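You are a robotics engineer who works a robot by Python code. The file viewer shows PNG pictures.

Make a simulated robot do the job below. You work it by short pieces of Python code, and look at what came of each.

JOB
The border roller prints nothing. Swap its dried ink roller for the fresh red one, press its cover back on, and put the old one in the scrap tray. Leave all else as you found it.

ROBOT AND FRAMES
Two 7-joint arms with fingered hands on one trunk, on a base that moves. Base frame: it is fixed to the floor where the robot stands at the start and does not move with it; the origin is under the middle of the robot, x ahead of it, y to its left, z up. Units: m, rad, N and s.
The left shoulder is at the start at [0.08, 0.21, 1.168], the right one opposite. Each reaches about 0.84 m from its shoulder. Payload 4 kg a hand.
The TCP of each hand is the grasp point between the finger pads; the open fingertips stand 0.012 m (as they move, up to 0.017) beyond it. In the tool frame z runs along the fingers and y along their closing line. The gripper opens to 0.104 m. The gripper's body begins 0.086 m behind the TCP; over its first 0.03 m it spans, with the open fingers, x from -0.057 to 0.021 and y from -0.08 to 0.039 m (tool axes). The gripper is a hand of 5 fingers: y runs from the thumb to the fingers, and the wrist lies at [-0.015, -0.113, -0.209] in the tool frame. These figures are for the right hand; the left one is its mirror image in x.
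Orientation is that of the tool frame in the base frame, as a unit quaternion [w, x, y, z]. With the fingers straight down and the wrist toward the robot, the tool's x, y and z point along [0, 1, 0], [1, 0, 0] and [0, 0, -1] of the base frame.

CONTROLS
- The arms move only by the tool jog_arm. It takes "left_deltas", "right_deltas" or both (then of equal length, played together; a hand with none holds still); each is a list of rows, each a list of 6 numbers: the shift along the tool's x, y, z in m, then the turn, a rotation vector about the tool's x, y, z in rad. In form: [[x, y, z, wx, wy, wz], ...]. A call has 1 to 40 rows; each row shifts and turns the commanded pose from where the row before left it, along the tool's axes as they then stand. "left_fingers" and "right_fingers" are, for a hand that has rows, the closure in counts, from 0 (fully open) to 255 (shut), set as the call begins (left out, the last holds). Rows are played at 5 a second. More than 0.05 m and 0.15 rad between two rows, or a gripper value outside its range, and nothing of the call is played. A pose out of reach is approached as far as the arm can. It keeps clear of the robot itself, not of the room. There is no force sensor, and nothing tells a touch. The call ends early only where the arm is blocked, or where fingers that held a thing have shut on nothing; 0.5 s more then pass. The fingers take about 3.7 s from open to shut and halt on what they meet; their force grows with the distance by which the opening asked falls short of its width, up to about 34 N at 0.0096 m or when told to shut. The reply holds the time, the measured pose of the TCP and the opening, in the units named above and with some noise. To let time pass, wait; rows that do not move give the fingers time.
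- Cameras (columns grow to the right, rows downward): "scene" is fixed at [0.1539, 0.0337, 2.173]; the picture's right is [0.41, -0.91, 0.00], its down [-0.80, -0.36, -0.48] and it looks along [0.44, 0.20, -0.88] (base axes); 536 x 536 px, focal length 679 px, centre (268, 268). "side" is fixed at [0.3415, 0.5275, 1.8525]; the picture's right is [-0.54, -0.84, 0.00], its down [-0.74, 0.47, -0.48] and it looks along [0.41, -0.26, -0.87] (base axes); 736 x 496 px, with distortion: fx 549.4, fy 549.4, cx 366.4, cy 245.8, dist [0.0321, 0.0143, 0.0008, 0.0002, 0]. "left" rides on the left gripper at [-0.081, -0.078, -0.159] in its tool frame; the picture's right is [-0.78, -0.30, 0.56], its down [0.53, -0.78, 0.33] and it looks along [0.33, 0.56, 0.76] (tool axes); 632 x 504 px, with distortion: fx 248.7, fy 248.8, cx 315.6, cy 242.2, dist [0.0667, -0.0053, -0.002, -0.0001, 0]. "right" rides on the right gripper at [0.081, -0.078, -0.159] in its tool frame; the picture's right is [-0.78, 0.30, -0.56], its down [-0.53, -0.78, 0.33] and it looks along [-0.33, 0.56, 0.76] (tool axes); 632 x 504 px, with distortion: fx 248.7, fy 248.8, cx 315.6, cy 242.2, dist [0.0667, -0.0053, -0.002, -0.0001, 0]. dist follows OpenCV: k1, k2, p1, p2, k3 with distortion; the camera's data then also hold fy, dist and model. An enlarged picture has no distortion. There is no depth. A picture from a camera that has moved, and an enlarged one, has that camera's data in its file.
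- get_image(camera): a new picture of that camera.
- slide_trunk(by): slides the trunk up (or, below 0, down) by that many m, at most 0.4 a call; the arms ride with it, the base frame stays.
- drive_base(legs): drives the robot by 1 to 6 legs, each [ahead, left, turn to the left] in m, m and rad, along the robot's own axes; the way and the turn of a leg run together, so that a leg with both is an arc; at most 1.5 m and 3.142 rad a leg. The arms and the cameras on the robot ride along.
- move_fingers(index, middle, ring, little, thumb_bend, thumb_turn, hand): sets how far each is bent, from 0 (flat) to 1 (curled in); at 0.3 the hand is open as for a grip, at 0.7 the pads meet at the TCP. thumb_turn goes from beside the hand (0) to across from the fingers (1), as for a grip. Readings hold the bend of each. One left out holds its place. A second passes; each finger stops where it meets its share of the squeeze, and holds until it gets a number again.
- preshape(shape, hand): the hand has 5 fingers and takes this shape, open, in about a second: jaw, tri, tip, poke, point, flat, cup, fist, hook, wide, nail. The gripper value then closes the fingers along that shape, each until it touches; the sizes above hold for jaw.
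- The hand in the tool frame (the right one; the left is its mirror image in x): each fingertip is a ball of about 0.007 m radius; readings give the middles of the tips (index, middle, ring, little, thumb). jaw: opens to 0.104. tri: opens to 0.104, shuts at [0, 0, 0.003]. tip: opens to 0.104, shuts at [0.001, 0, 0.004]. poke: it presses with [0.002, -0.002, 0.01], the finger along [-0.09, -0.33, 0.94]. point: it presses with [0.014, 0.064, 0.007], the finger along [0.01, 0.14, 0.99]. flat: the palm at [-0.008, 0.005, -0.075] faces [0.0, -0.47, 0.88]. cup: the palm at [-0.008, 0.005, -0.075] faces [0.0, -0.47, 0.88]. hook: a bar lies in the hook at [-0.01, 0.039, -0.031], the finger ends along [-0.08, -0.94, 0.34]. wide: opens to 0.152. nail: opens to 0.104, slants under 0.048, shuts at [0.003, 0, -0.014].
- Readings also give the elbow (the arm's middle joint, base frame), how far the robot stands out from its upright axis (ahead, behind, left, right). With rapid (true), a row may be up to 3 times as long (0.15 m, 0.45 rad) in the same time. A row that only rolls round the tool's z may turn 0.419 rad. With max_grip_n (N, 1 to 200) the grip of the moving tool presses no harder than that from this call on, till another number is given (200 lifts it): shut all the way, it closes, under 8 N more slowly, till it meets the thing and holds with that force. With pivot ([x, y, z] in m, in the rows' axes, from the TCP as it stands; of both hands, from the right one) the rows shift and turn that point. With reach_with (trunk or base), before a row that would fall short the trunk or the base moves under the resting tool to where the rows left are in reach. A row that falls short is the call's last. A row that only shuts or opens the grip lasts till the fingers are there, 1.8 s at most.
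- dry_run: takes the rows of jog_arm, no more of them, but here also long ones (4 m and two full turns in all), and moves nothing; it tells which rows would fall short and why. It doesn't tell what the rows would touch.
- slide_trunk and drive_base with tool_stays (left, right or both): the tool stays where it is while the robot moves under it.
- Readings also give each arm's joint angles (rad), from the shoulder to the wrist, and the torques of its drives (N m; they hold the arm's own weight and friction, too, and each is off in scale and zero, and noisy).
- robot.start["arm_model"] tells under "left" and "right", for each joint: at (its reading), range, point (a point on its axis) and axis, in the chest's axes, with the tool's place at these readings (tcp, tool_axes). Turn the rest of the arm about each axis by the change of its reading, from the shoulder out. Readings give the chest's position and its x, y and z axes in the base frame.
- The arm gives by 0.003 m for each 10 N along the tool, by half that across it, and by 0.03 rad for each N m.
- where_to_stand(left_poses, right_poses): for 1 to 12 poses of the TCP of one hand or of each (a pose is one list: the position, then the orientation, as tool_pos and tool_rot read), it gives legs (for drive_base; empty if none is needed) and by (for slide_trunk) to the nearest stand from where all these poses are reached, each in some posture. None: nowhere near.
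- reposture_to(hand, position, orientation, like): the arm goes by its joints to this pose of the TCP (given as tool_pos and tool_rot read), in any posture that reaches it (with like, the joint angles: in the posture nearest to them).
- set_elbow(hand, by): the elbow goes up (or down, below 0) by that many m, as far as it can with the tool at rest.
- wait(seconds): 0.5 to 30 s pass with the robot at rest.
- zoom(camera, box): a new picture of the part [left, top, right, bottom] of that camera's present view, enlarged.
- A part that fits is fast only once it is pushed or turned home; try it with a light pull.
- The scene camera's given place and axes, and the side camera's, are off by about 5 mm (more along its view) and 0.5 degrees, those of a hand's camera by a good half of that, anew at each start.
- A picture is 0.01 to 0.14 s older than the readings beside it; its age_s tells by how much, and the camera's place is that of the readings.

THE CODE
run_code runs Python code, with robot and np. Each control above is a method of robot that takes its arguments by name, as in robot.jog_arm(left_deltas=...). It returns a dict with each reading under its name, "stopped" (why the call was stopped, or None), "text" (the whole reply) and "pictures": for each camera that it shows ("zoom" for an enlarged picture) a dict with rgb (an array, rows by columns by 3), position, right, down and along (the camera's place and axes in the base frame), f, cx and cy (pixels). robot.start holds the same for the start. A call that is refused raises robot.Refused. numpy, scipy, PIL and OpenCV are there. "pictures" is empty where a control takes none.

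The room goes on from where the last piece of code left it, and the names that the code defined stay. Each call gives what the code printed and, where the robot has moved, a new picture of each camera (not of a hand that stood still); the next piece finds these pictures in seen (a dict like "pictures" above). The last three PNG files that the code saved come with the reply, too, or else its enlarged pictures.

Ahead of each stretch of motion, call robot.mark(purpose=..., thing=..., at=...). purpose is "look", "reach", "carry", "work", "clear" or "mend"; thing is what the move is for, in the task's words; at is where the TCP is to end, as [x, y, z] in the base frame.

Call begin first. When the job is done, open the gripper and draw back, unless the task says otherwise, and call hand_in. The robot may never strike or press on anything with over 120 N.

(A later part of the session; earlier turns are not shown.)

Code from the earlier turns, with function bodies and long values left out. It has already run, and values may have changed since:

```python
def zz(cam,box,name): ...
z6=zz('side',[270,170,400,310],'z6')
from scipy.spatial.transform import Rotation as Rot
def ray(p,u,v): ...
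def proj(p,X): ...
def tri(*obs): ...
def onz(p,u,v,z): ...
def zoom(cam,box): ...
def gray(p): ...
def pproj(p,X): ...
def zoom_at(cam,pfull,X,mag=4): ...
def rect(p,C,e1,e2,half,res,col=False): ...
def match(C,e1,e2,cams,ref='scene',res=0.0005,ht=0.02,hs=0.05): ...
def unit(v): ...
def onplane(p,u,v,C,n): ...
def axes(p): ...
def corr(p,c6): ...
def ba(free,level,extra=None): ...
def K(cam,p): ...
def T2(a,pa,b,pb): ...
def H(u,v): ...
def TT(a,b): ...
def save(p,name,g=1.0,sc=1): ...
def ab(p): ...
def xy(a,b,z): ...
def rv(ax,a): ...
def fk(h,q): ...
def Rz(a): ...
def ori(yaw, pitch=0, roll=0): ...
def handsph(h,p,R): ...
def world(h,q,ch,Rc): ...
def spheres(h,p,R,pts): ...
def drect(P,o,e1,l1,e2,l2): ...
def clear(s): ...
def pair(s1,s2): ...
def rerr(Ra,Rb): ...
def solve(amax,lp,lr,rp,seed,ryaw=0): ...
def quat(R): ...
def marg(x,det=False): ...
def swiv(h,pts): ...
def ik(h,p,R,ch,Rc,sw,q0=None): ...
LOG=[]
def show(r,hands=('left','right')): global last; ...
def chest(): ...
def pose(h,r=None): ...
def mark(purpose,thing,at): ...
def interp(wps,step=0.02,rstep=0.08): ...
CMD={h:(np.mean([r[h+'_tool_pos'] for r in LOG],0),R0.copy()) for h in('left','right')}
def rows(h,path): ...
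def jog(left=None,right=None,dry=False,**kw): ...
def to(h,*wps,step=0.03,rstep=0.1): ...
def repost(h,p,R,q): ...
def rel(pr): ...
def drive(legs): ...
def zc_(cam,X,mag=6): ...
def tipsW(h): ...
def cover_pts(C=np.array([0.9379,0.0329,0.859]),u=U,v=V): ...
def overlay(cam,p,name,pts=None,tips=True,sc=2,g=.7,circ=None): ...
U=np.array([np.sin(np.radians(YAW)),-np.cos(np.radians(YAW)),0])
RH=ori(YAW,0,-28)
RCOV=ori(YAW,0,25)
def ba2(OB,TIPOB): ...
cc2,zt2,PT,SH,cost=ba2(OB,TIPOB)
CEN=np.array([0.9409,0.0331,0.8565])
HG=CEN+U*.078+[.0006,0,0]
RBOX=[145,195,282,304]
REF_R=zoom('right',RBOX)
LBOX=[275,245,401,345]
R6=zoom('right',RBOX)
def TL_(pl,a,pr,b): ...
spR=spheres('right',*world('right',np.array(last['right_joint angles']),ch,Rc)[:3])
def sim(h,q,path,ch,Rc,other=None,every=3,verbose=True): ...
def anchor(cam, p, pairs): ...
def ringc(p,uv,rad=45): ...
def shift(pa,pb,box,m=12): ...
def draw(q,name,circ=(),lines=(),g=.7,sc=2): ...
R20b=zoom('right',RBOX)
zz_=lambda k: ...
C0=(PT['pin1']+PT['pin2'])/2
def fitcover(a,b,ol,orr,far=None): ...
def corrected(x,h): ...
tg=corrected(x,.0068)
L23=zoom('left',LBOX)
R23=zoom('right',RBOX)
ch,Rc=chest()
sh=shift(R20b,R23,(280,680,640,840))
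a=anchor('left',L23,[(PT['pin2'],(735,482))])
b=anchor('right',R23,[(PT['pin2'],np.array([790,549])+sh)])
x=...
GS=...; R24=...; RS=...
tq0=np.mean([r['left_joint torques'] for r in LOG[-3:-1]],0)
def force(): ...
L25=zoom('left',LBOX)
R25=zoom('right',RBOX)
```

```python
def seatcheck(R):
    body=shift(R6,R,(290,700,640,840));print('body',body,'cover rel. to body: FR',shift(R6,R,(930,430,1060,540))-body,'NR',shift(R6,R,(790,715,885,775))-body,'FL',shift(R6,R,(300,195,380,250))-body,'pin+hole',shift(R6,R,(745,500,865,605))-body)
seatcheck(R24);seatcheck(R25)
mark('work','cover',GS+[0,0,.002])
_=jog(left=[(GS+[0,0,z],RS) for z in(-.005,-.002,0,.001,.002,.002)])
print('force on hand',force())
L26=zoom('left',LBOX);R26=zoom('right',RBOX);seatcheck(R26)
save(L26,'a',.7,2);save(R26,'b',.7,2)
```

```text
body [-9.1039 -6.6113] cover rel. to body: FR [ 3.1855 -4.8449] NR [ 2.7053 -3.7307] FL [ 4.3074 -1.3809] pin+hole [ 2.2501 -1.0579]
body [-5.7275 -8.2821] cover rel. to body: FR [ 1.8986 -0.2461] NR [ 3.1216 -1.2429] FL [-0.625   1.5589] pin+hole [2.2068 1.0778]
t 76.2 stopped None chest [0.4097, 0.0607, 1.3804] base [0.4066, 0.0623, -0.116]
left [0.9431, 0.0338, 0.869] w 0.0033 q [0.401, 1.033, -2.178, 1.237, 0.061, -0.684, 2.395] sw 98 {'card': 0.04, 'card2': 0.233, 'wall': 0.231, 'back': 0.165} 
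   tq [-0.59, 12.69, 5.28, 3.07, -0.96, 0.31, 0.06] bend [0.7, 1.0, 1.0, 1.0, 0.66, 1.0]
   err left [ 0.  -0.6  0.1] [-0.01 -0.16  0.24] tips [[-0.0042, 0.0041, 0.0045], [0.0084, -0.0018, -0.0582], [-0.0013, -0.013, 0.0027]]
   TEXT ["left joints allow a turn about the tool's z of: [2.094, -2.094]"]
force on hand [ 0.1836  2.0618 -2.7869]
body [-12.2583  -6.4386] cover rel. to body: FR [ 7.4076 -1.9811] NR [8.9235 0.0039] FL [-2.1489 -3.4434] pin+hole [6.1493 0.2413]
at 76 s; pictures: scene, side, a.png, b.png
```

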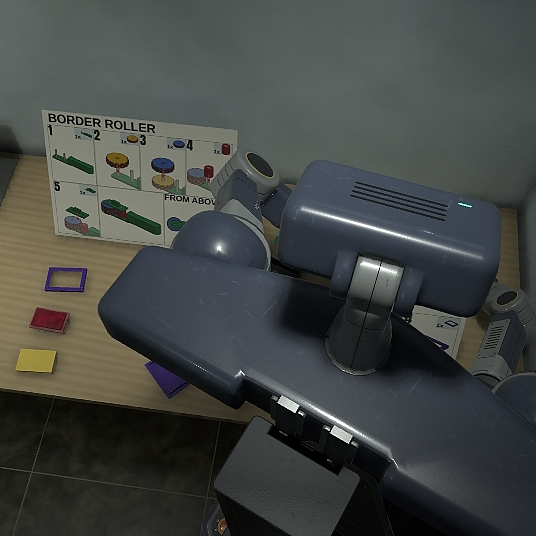

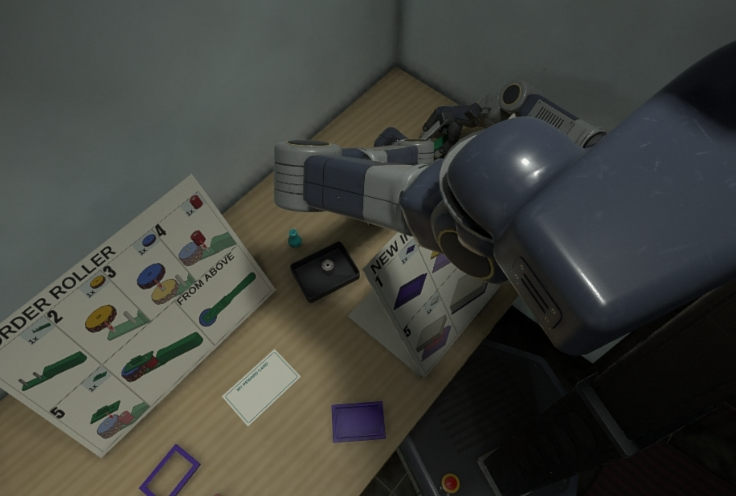

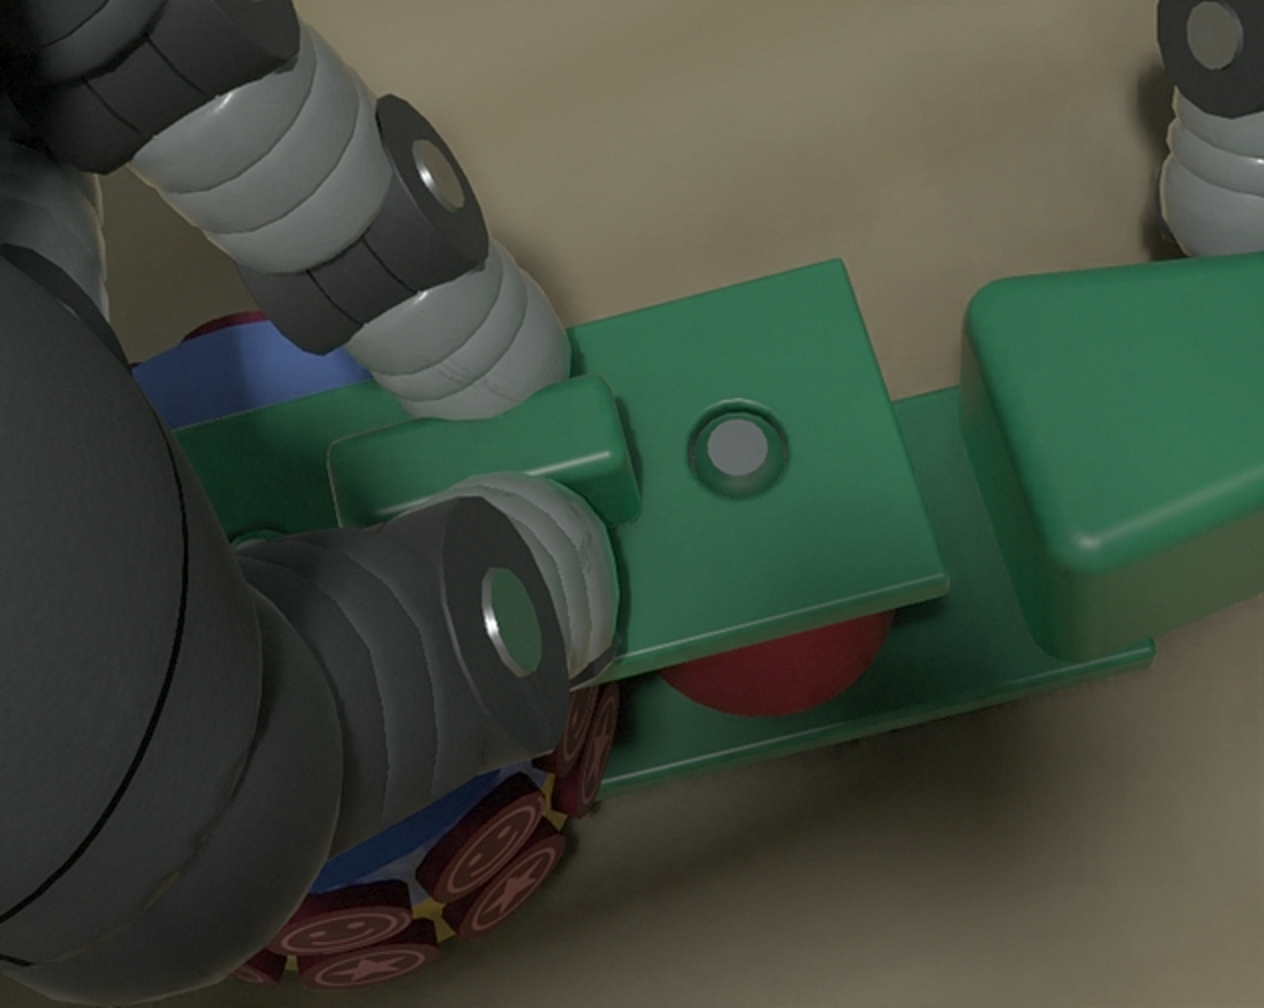

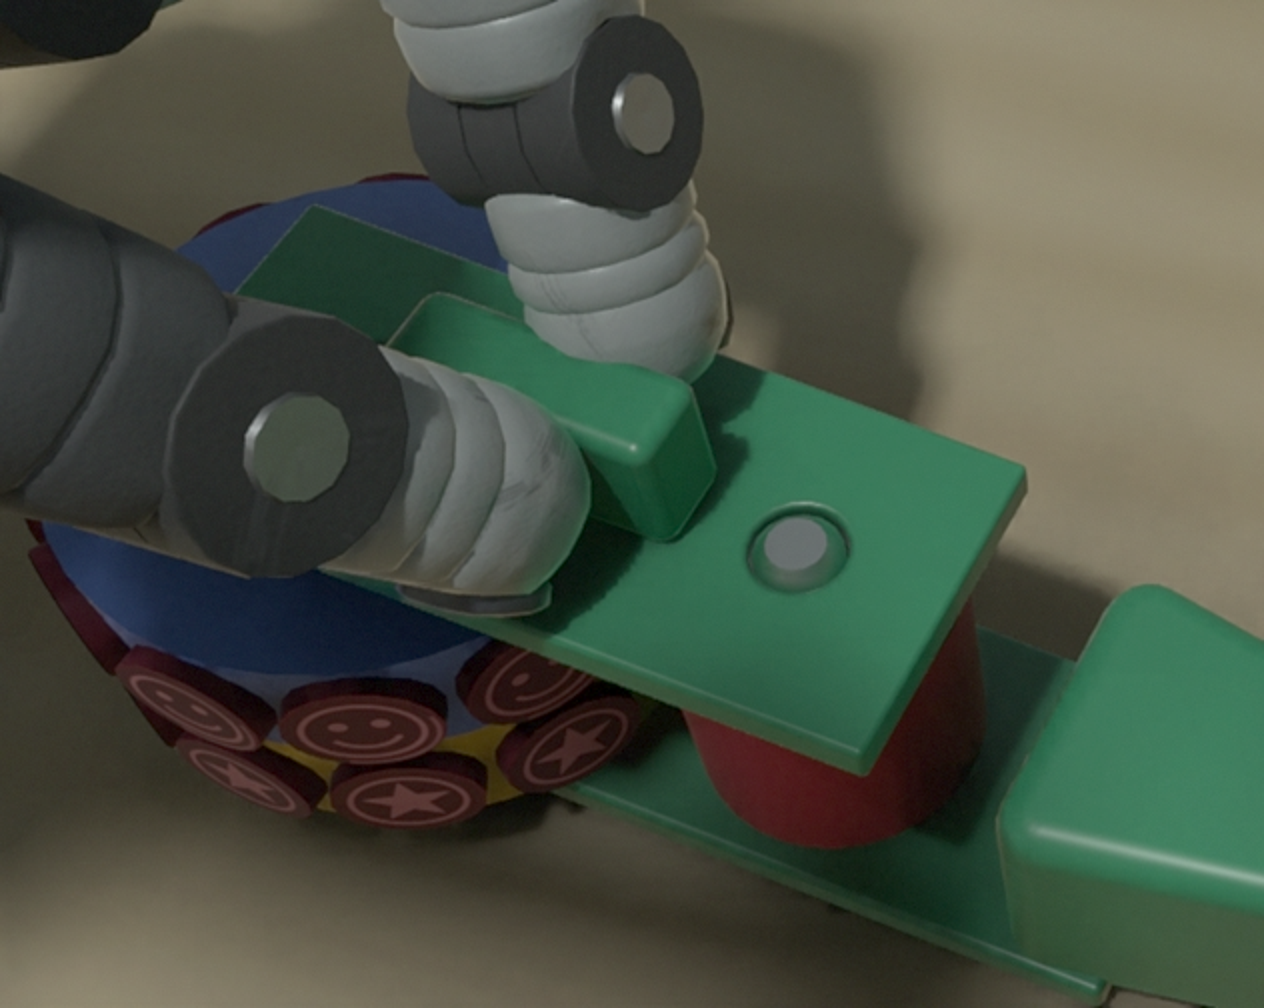

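```python
mark('clear','cover and border roller',GS)
_=jog(left=[(GS,RS)]*3,right=[(HG,RH)]*3,left_fingers=165,right_fingers=125)
L27=zoom('left',LBOX);R27=zoom('right',RBOX)
pl=to('left',(GS+[0,0,.025],RS),(GS+[.008,.03,.12],RCOV),(GS+[.012,.05,.23],RCOV),step=.028)
pr=to('right',(HG+[0,0,.02],RH),(HG+[.004,.002,.10],RH),(HG+[.012,.004,.24],RH),step=.028)
ch,Rc=chest();sim('left',last['left_joint angles'],pl,ch,Rc,verbose=False);sim('right',last['right_joint angles'],pr,ch,Rc,verbose=False)
save(L27,'a',.7,2);save(np.hstack([REF_R['rgb'],R27['rgb']]),'b',.7,1.5)
```

```text
t 77.4 stopped None chest [0.4113, 0.0627, 1.3803] base [0.4065, 0.0623, -0.116]
left [0.9431, 0.0332, 0.8683] w 0.0369 q [0.403, 1.031, -2.176, 1.237, 0.056, -0.682, 2.395] sw 98 {'card': 0.042, 'card2': 0.231, 'wall': 0.232, 'back': 0.163} 
   tq [0.51, 11.22, 3.72, 2.4, -0.7, -0.27, 0.0] bend [0.56, 0.94, 0.98, 0.99, 0.55, 1.0]
right [0.9453, -0.047, 0.8398] w 0.0507 q [-0.279, 0.354, 0.302, 0.92, 0.63, -0.761, -0.414] sw -8 {'card': 0.031, 'card2': 0.487, 'wall': 0.04, 'back': 0.197} 
   tq [-0.11, 9.0, -0.15, 6.12, 0.53, 0.37, -0.03] bend [0.49, 0.49, 0.97, 0.98, 0.51, 1.0]
   err left [ 0.  -1.2  1.4] [ 0.08 -0.09  0.14] tips [[-0.0003, 0.0255, 0.0046], [0.0082, -0.0038, -0.0488], [0.0001, -0.0267, 0.0027]]
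   err right [-1.6 -2.3  0.8] [-0.26  0.09 -0.05] tips [[0.0088, 0.0347, 0.004], [-0.0091, 0.0339, 0.0039], [0.0001, -0.0352, 0.0029]]
   TEXT ["left joints allow a turn about the tool's z of: [2.094, -2.094]", "right joints allow a turn about the tool's z of: [1.92, -0.873]"]
  min {'card': 0.04, 'card2': 0.232, 'wall': 0.231, 'back': 0.132}
  min {'card': 0.032, 'card2': 0.49, 'wall': 0.039, 'back': 0.18}
at 77 s; pictures: scene, right, left, side, a.png, b.png
```

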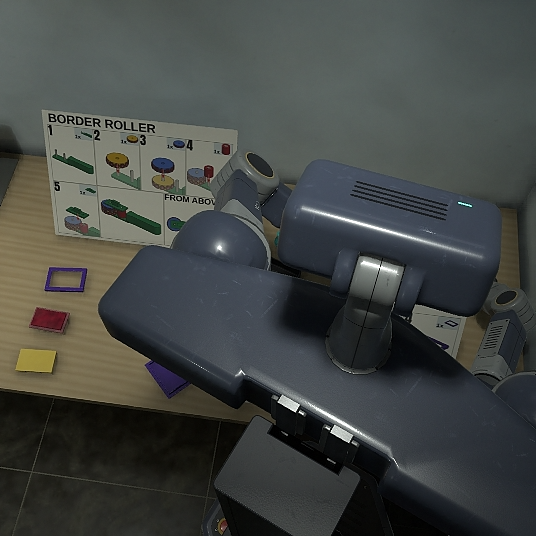

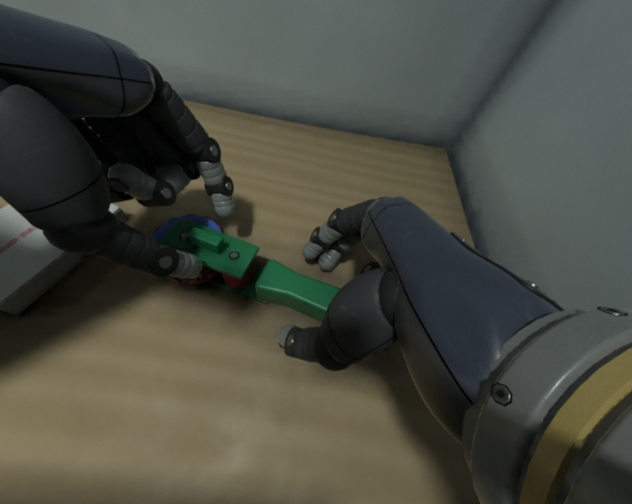

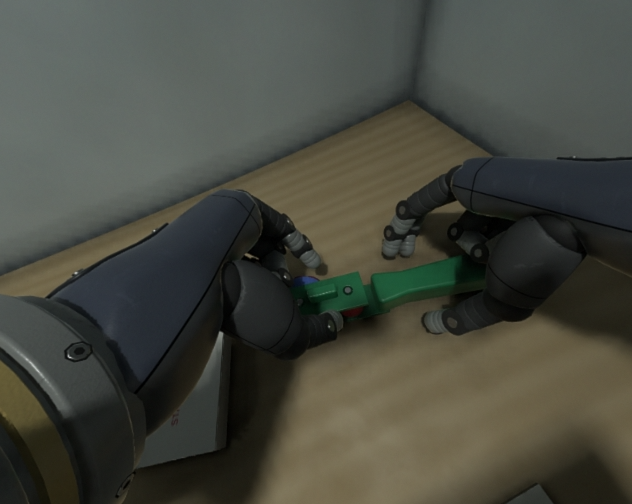

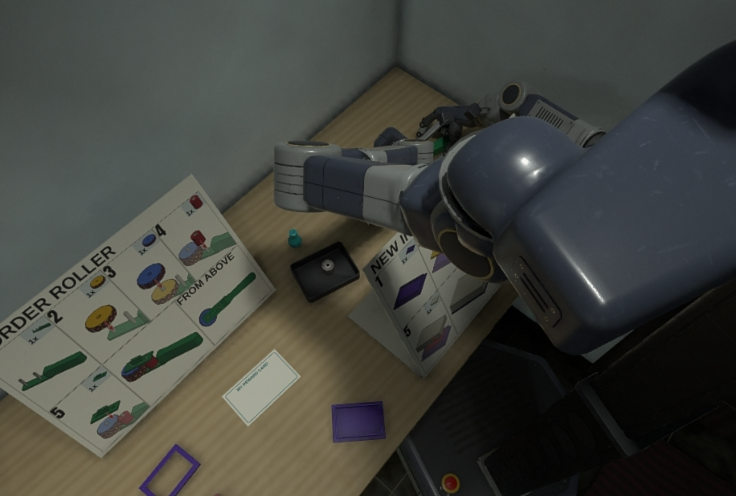

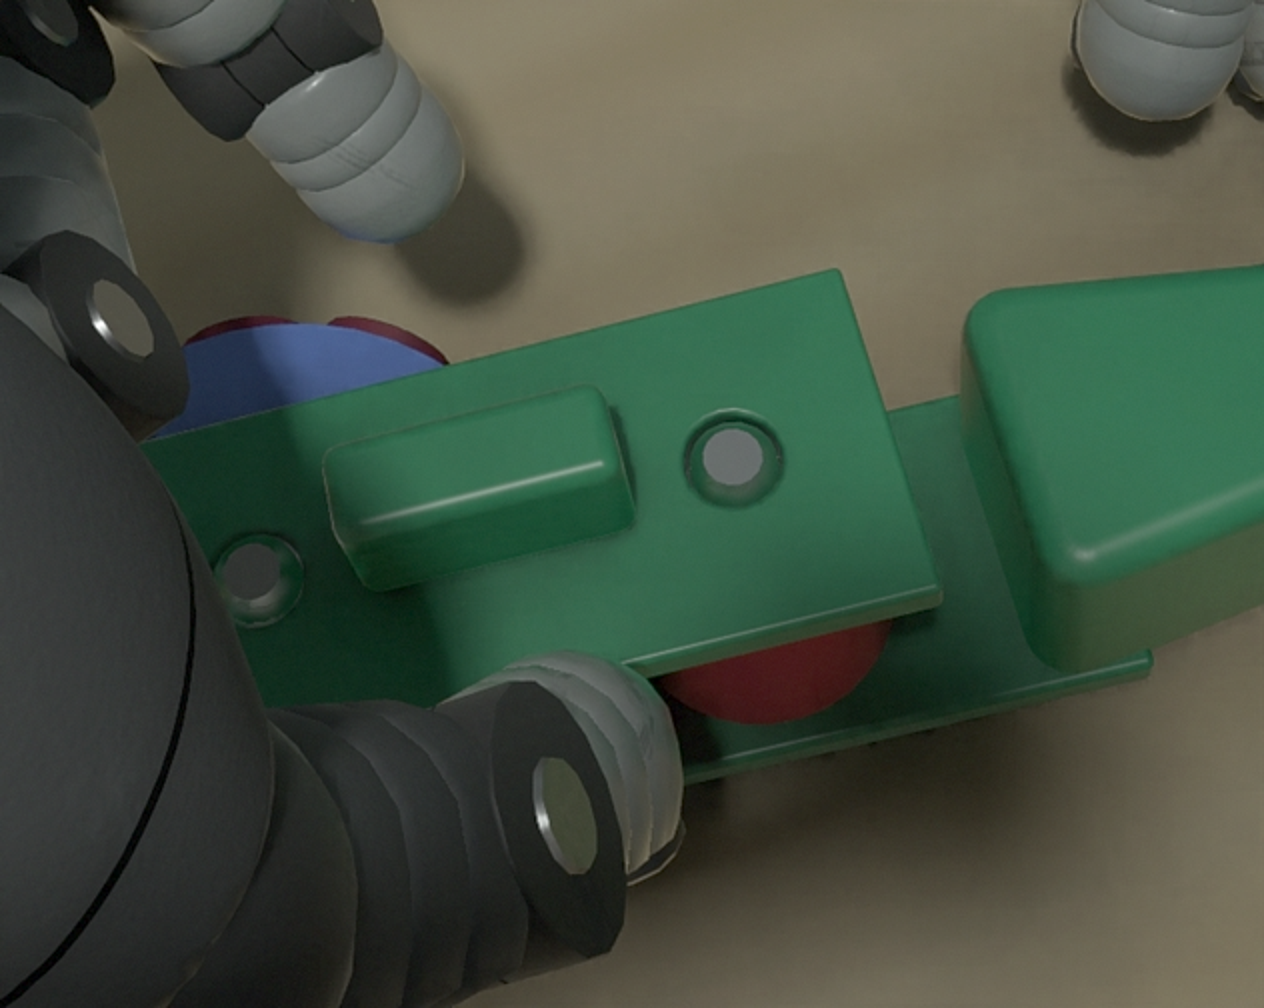

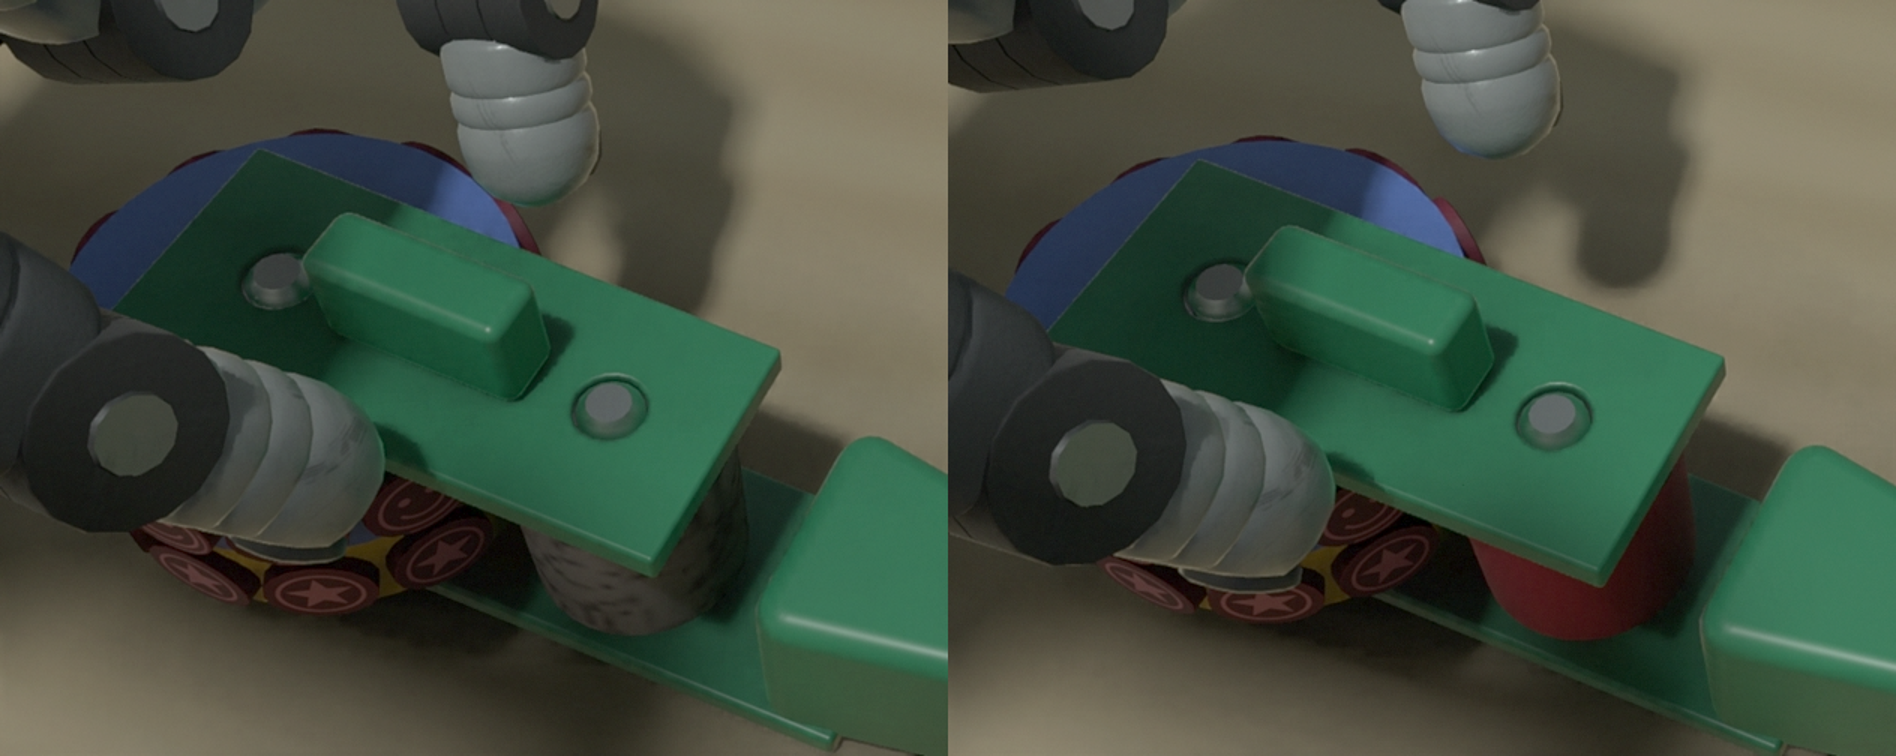

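```python
mark('clear','border roller',pl[-1][0])
_=jog(left=pl,right=pr,left_fingers=0,right_fingers=0)
Rf=zc_('right',CEN+U*.03,3.5);Sf=zoom('side',[270,170,400,310])
save(Rf,'a',.7,1.5);save(np.hstack([z6['rgb'],Sf['rgb']]),'b',.7,1)
```

```text
t 79.9 stopped None chest [0.4128, 0.0628, 1.3777] base [0.4065, 0.0623, -0.116]
left [0.9551, 0.085, 1.0974] w 0.0969 q [0.62, 1.785, -2.142, 1.798, 0.686, -0.609, 2.161] sw 121 {'card': 0.166, 'card2': 0.305, 'wall': 0.285, 'back': 0.134} 
   tq [0.44, 11.61, 4.64, -0.5, -0.67, 0.02, -0.01] bend [0.3, 0.93, 0.95, 0.96, 0.35, 0.97]
right [0.958, -0.0427, 1.0803] w 0.0968 q [-0.309, 0.52, 0.279, 1.536, 0.354, -1.421, 0.059] sw -8 {'card': 0.097, 'card2': 0.514, 'wall': 0.041, 'back': 0.183} 
   tq [0.09, 10.2, -0.5, 5.15, 0.61, 0.89, -0.11] bend [0.3, 0.3, 0.95, 0.97, 0.34, 0.97]
   err left [0.  0.6 0.5] [-0.18 -0.06  0.25] tips [[0.0001, 0.0585, 0.0017], [0.0079, -0.0036, -0.0475], [0.0008, -0.0586, 0.0009]]
   err right [-0.9 -2.   1.3] [-0.25  0.23  0.07] tips [[0.009, 0.0586, 0.003], [-0.0088, 0.0595, 0.0041], [0.0003, -0.0603, 0.0014]]
   TEXT ["left joints allow a turn about the tool's z of: [5.411, -2.618]", "right joints allow a turn about the tool's z of: [2.618, -2.094]"]
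at 80 s; pictures: scene, right, left, side, a.png, b.png
```

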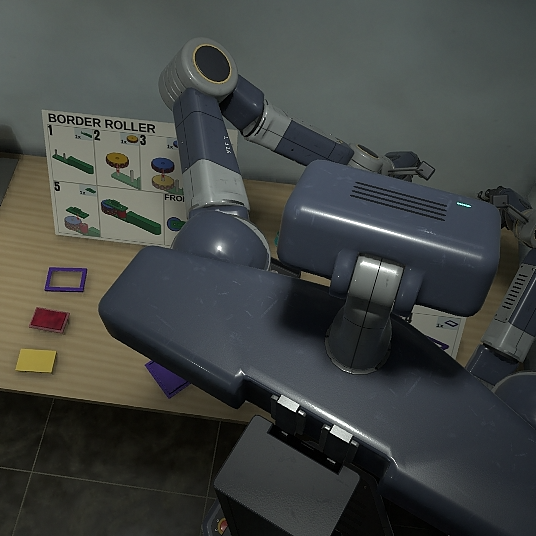

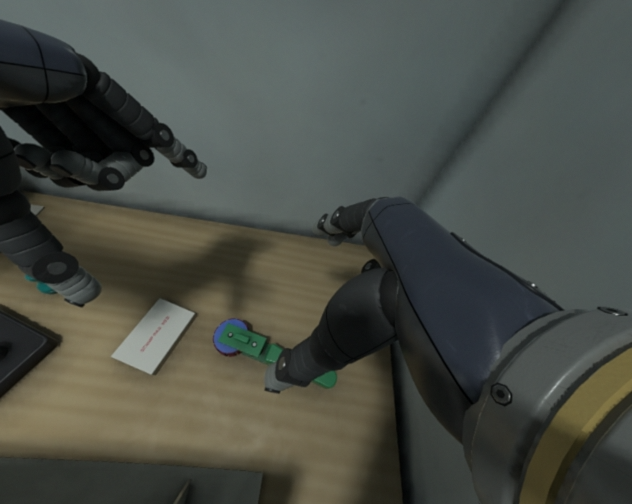

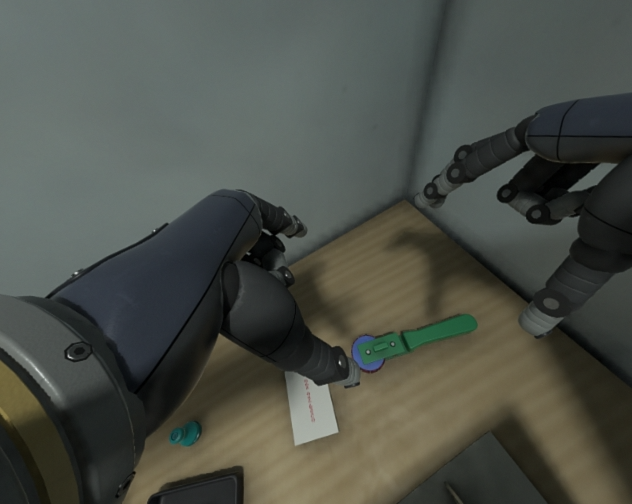

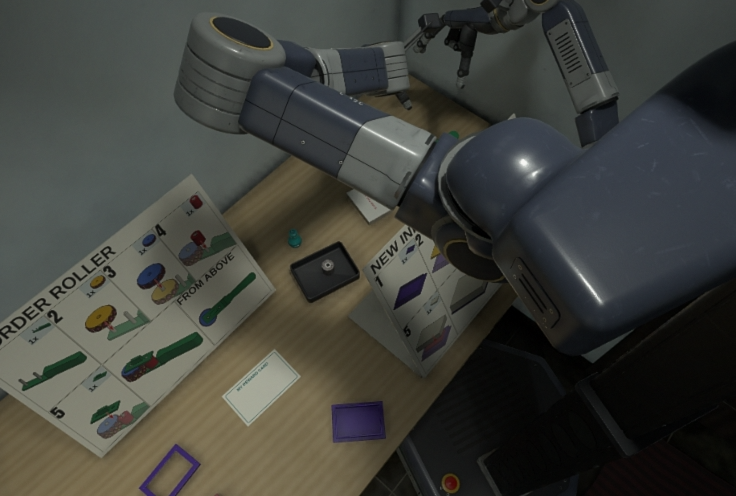

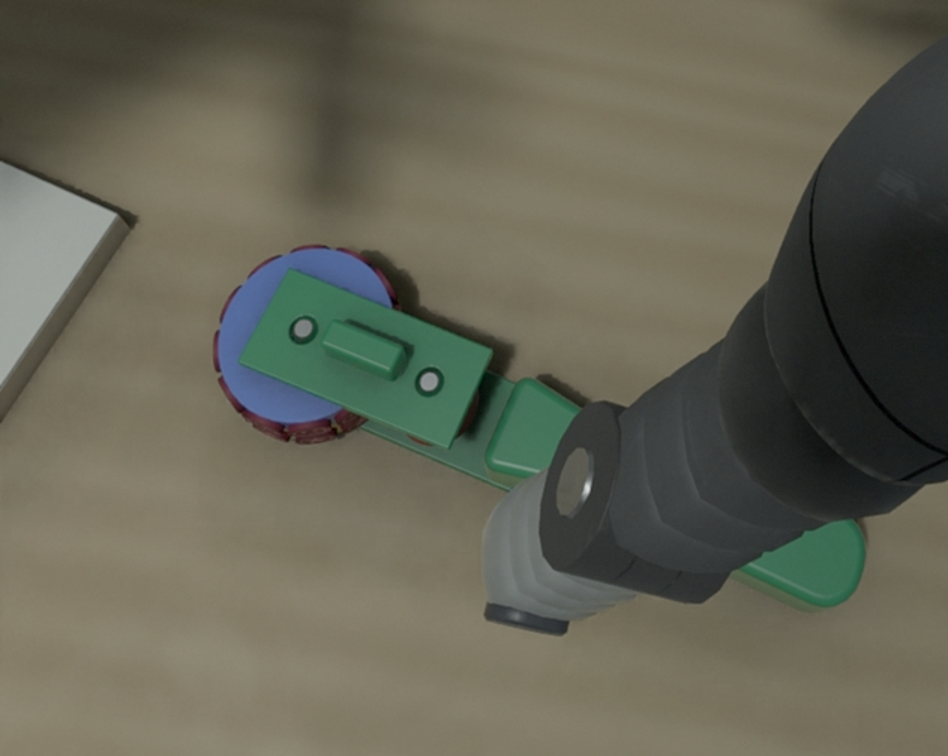

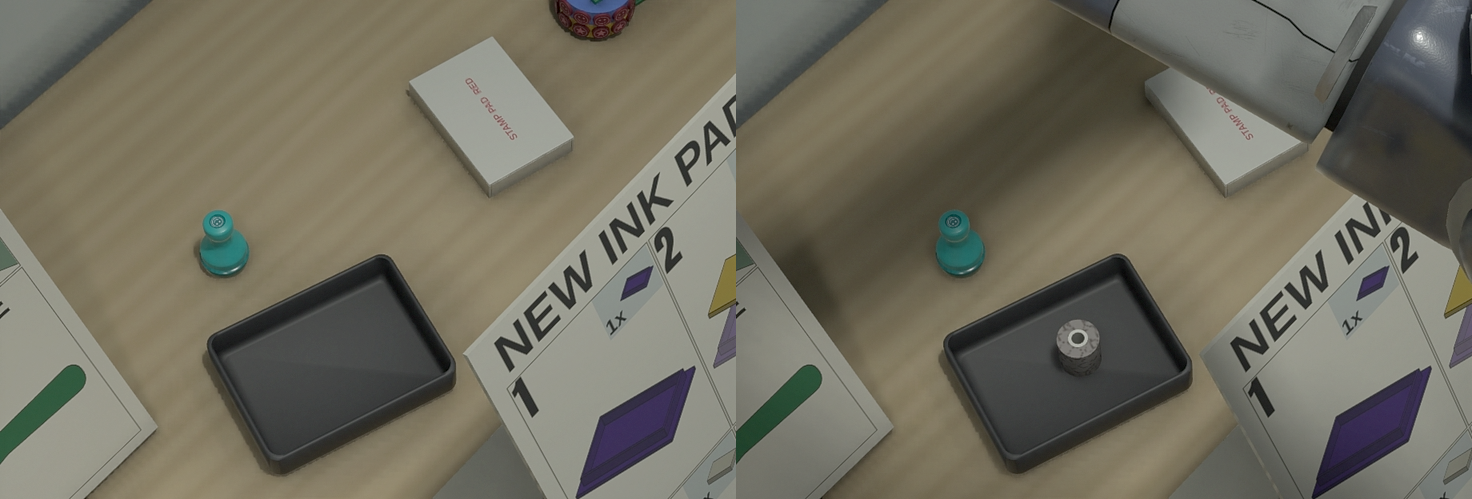

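```python
import os
print(sorted(f for f in os.listdir('.') if 'left' in f)[:14])
save(zoom('scene',[0,90,150,240]),'a',.6,1)
```

```text
[]
at 82 s; pictures: a.png
```

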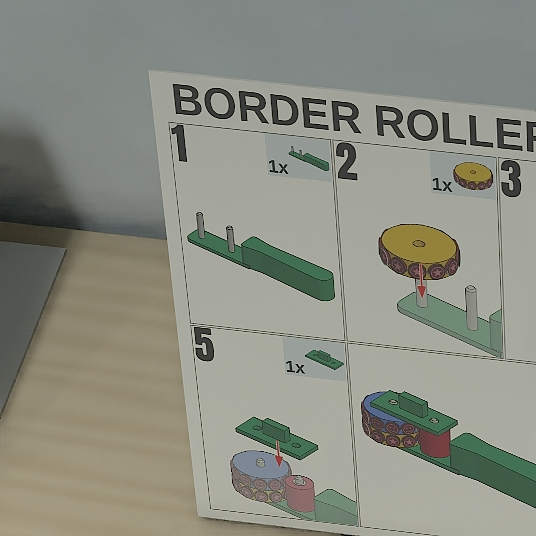

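Request:
hand_in()

```text
Handed in.
```

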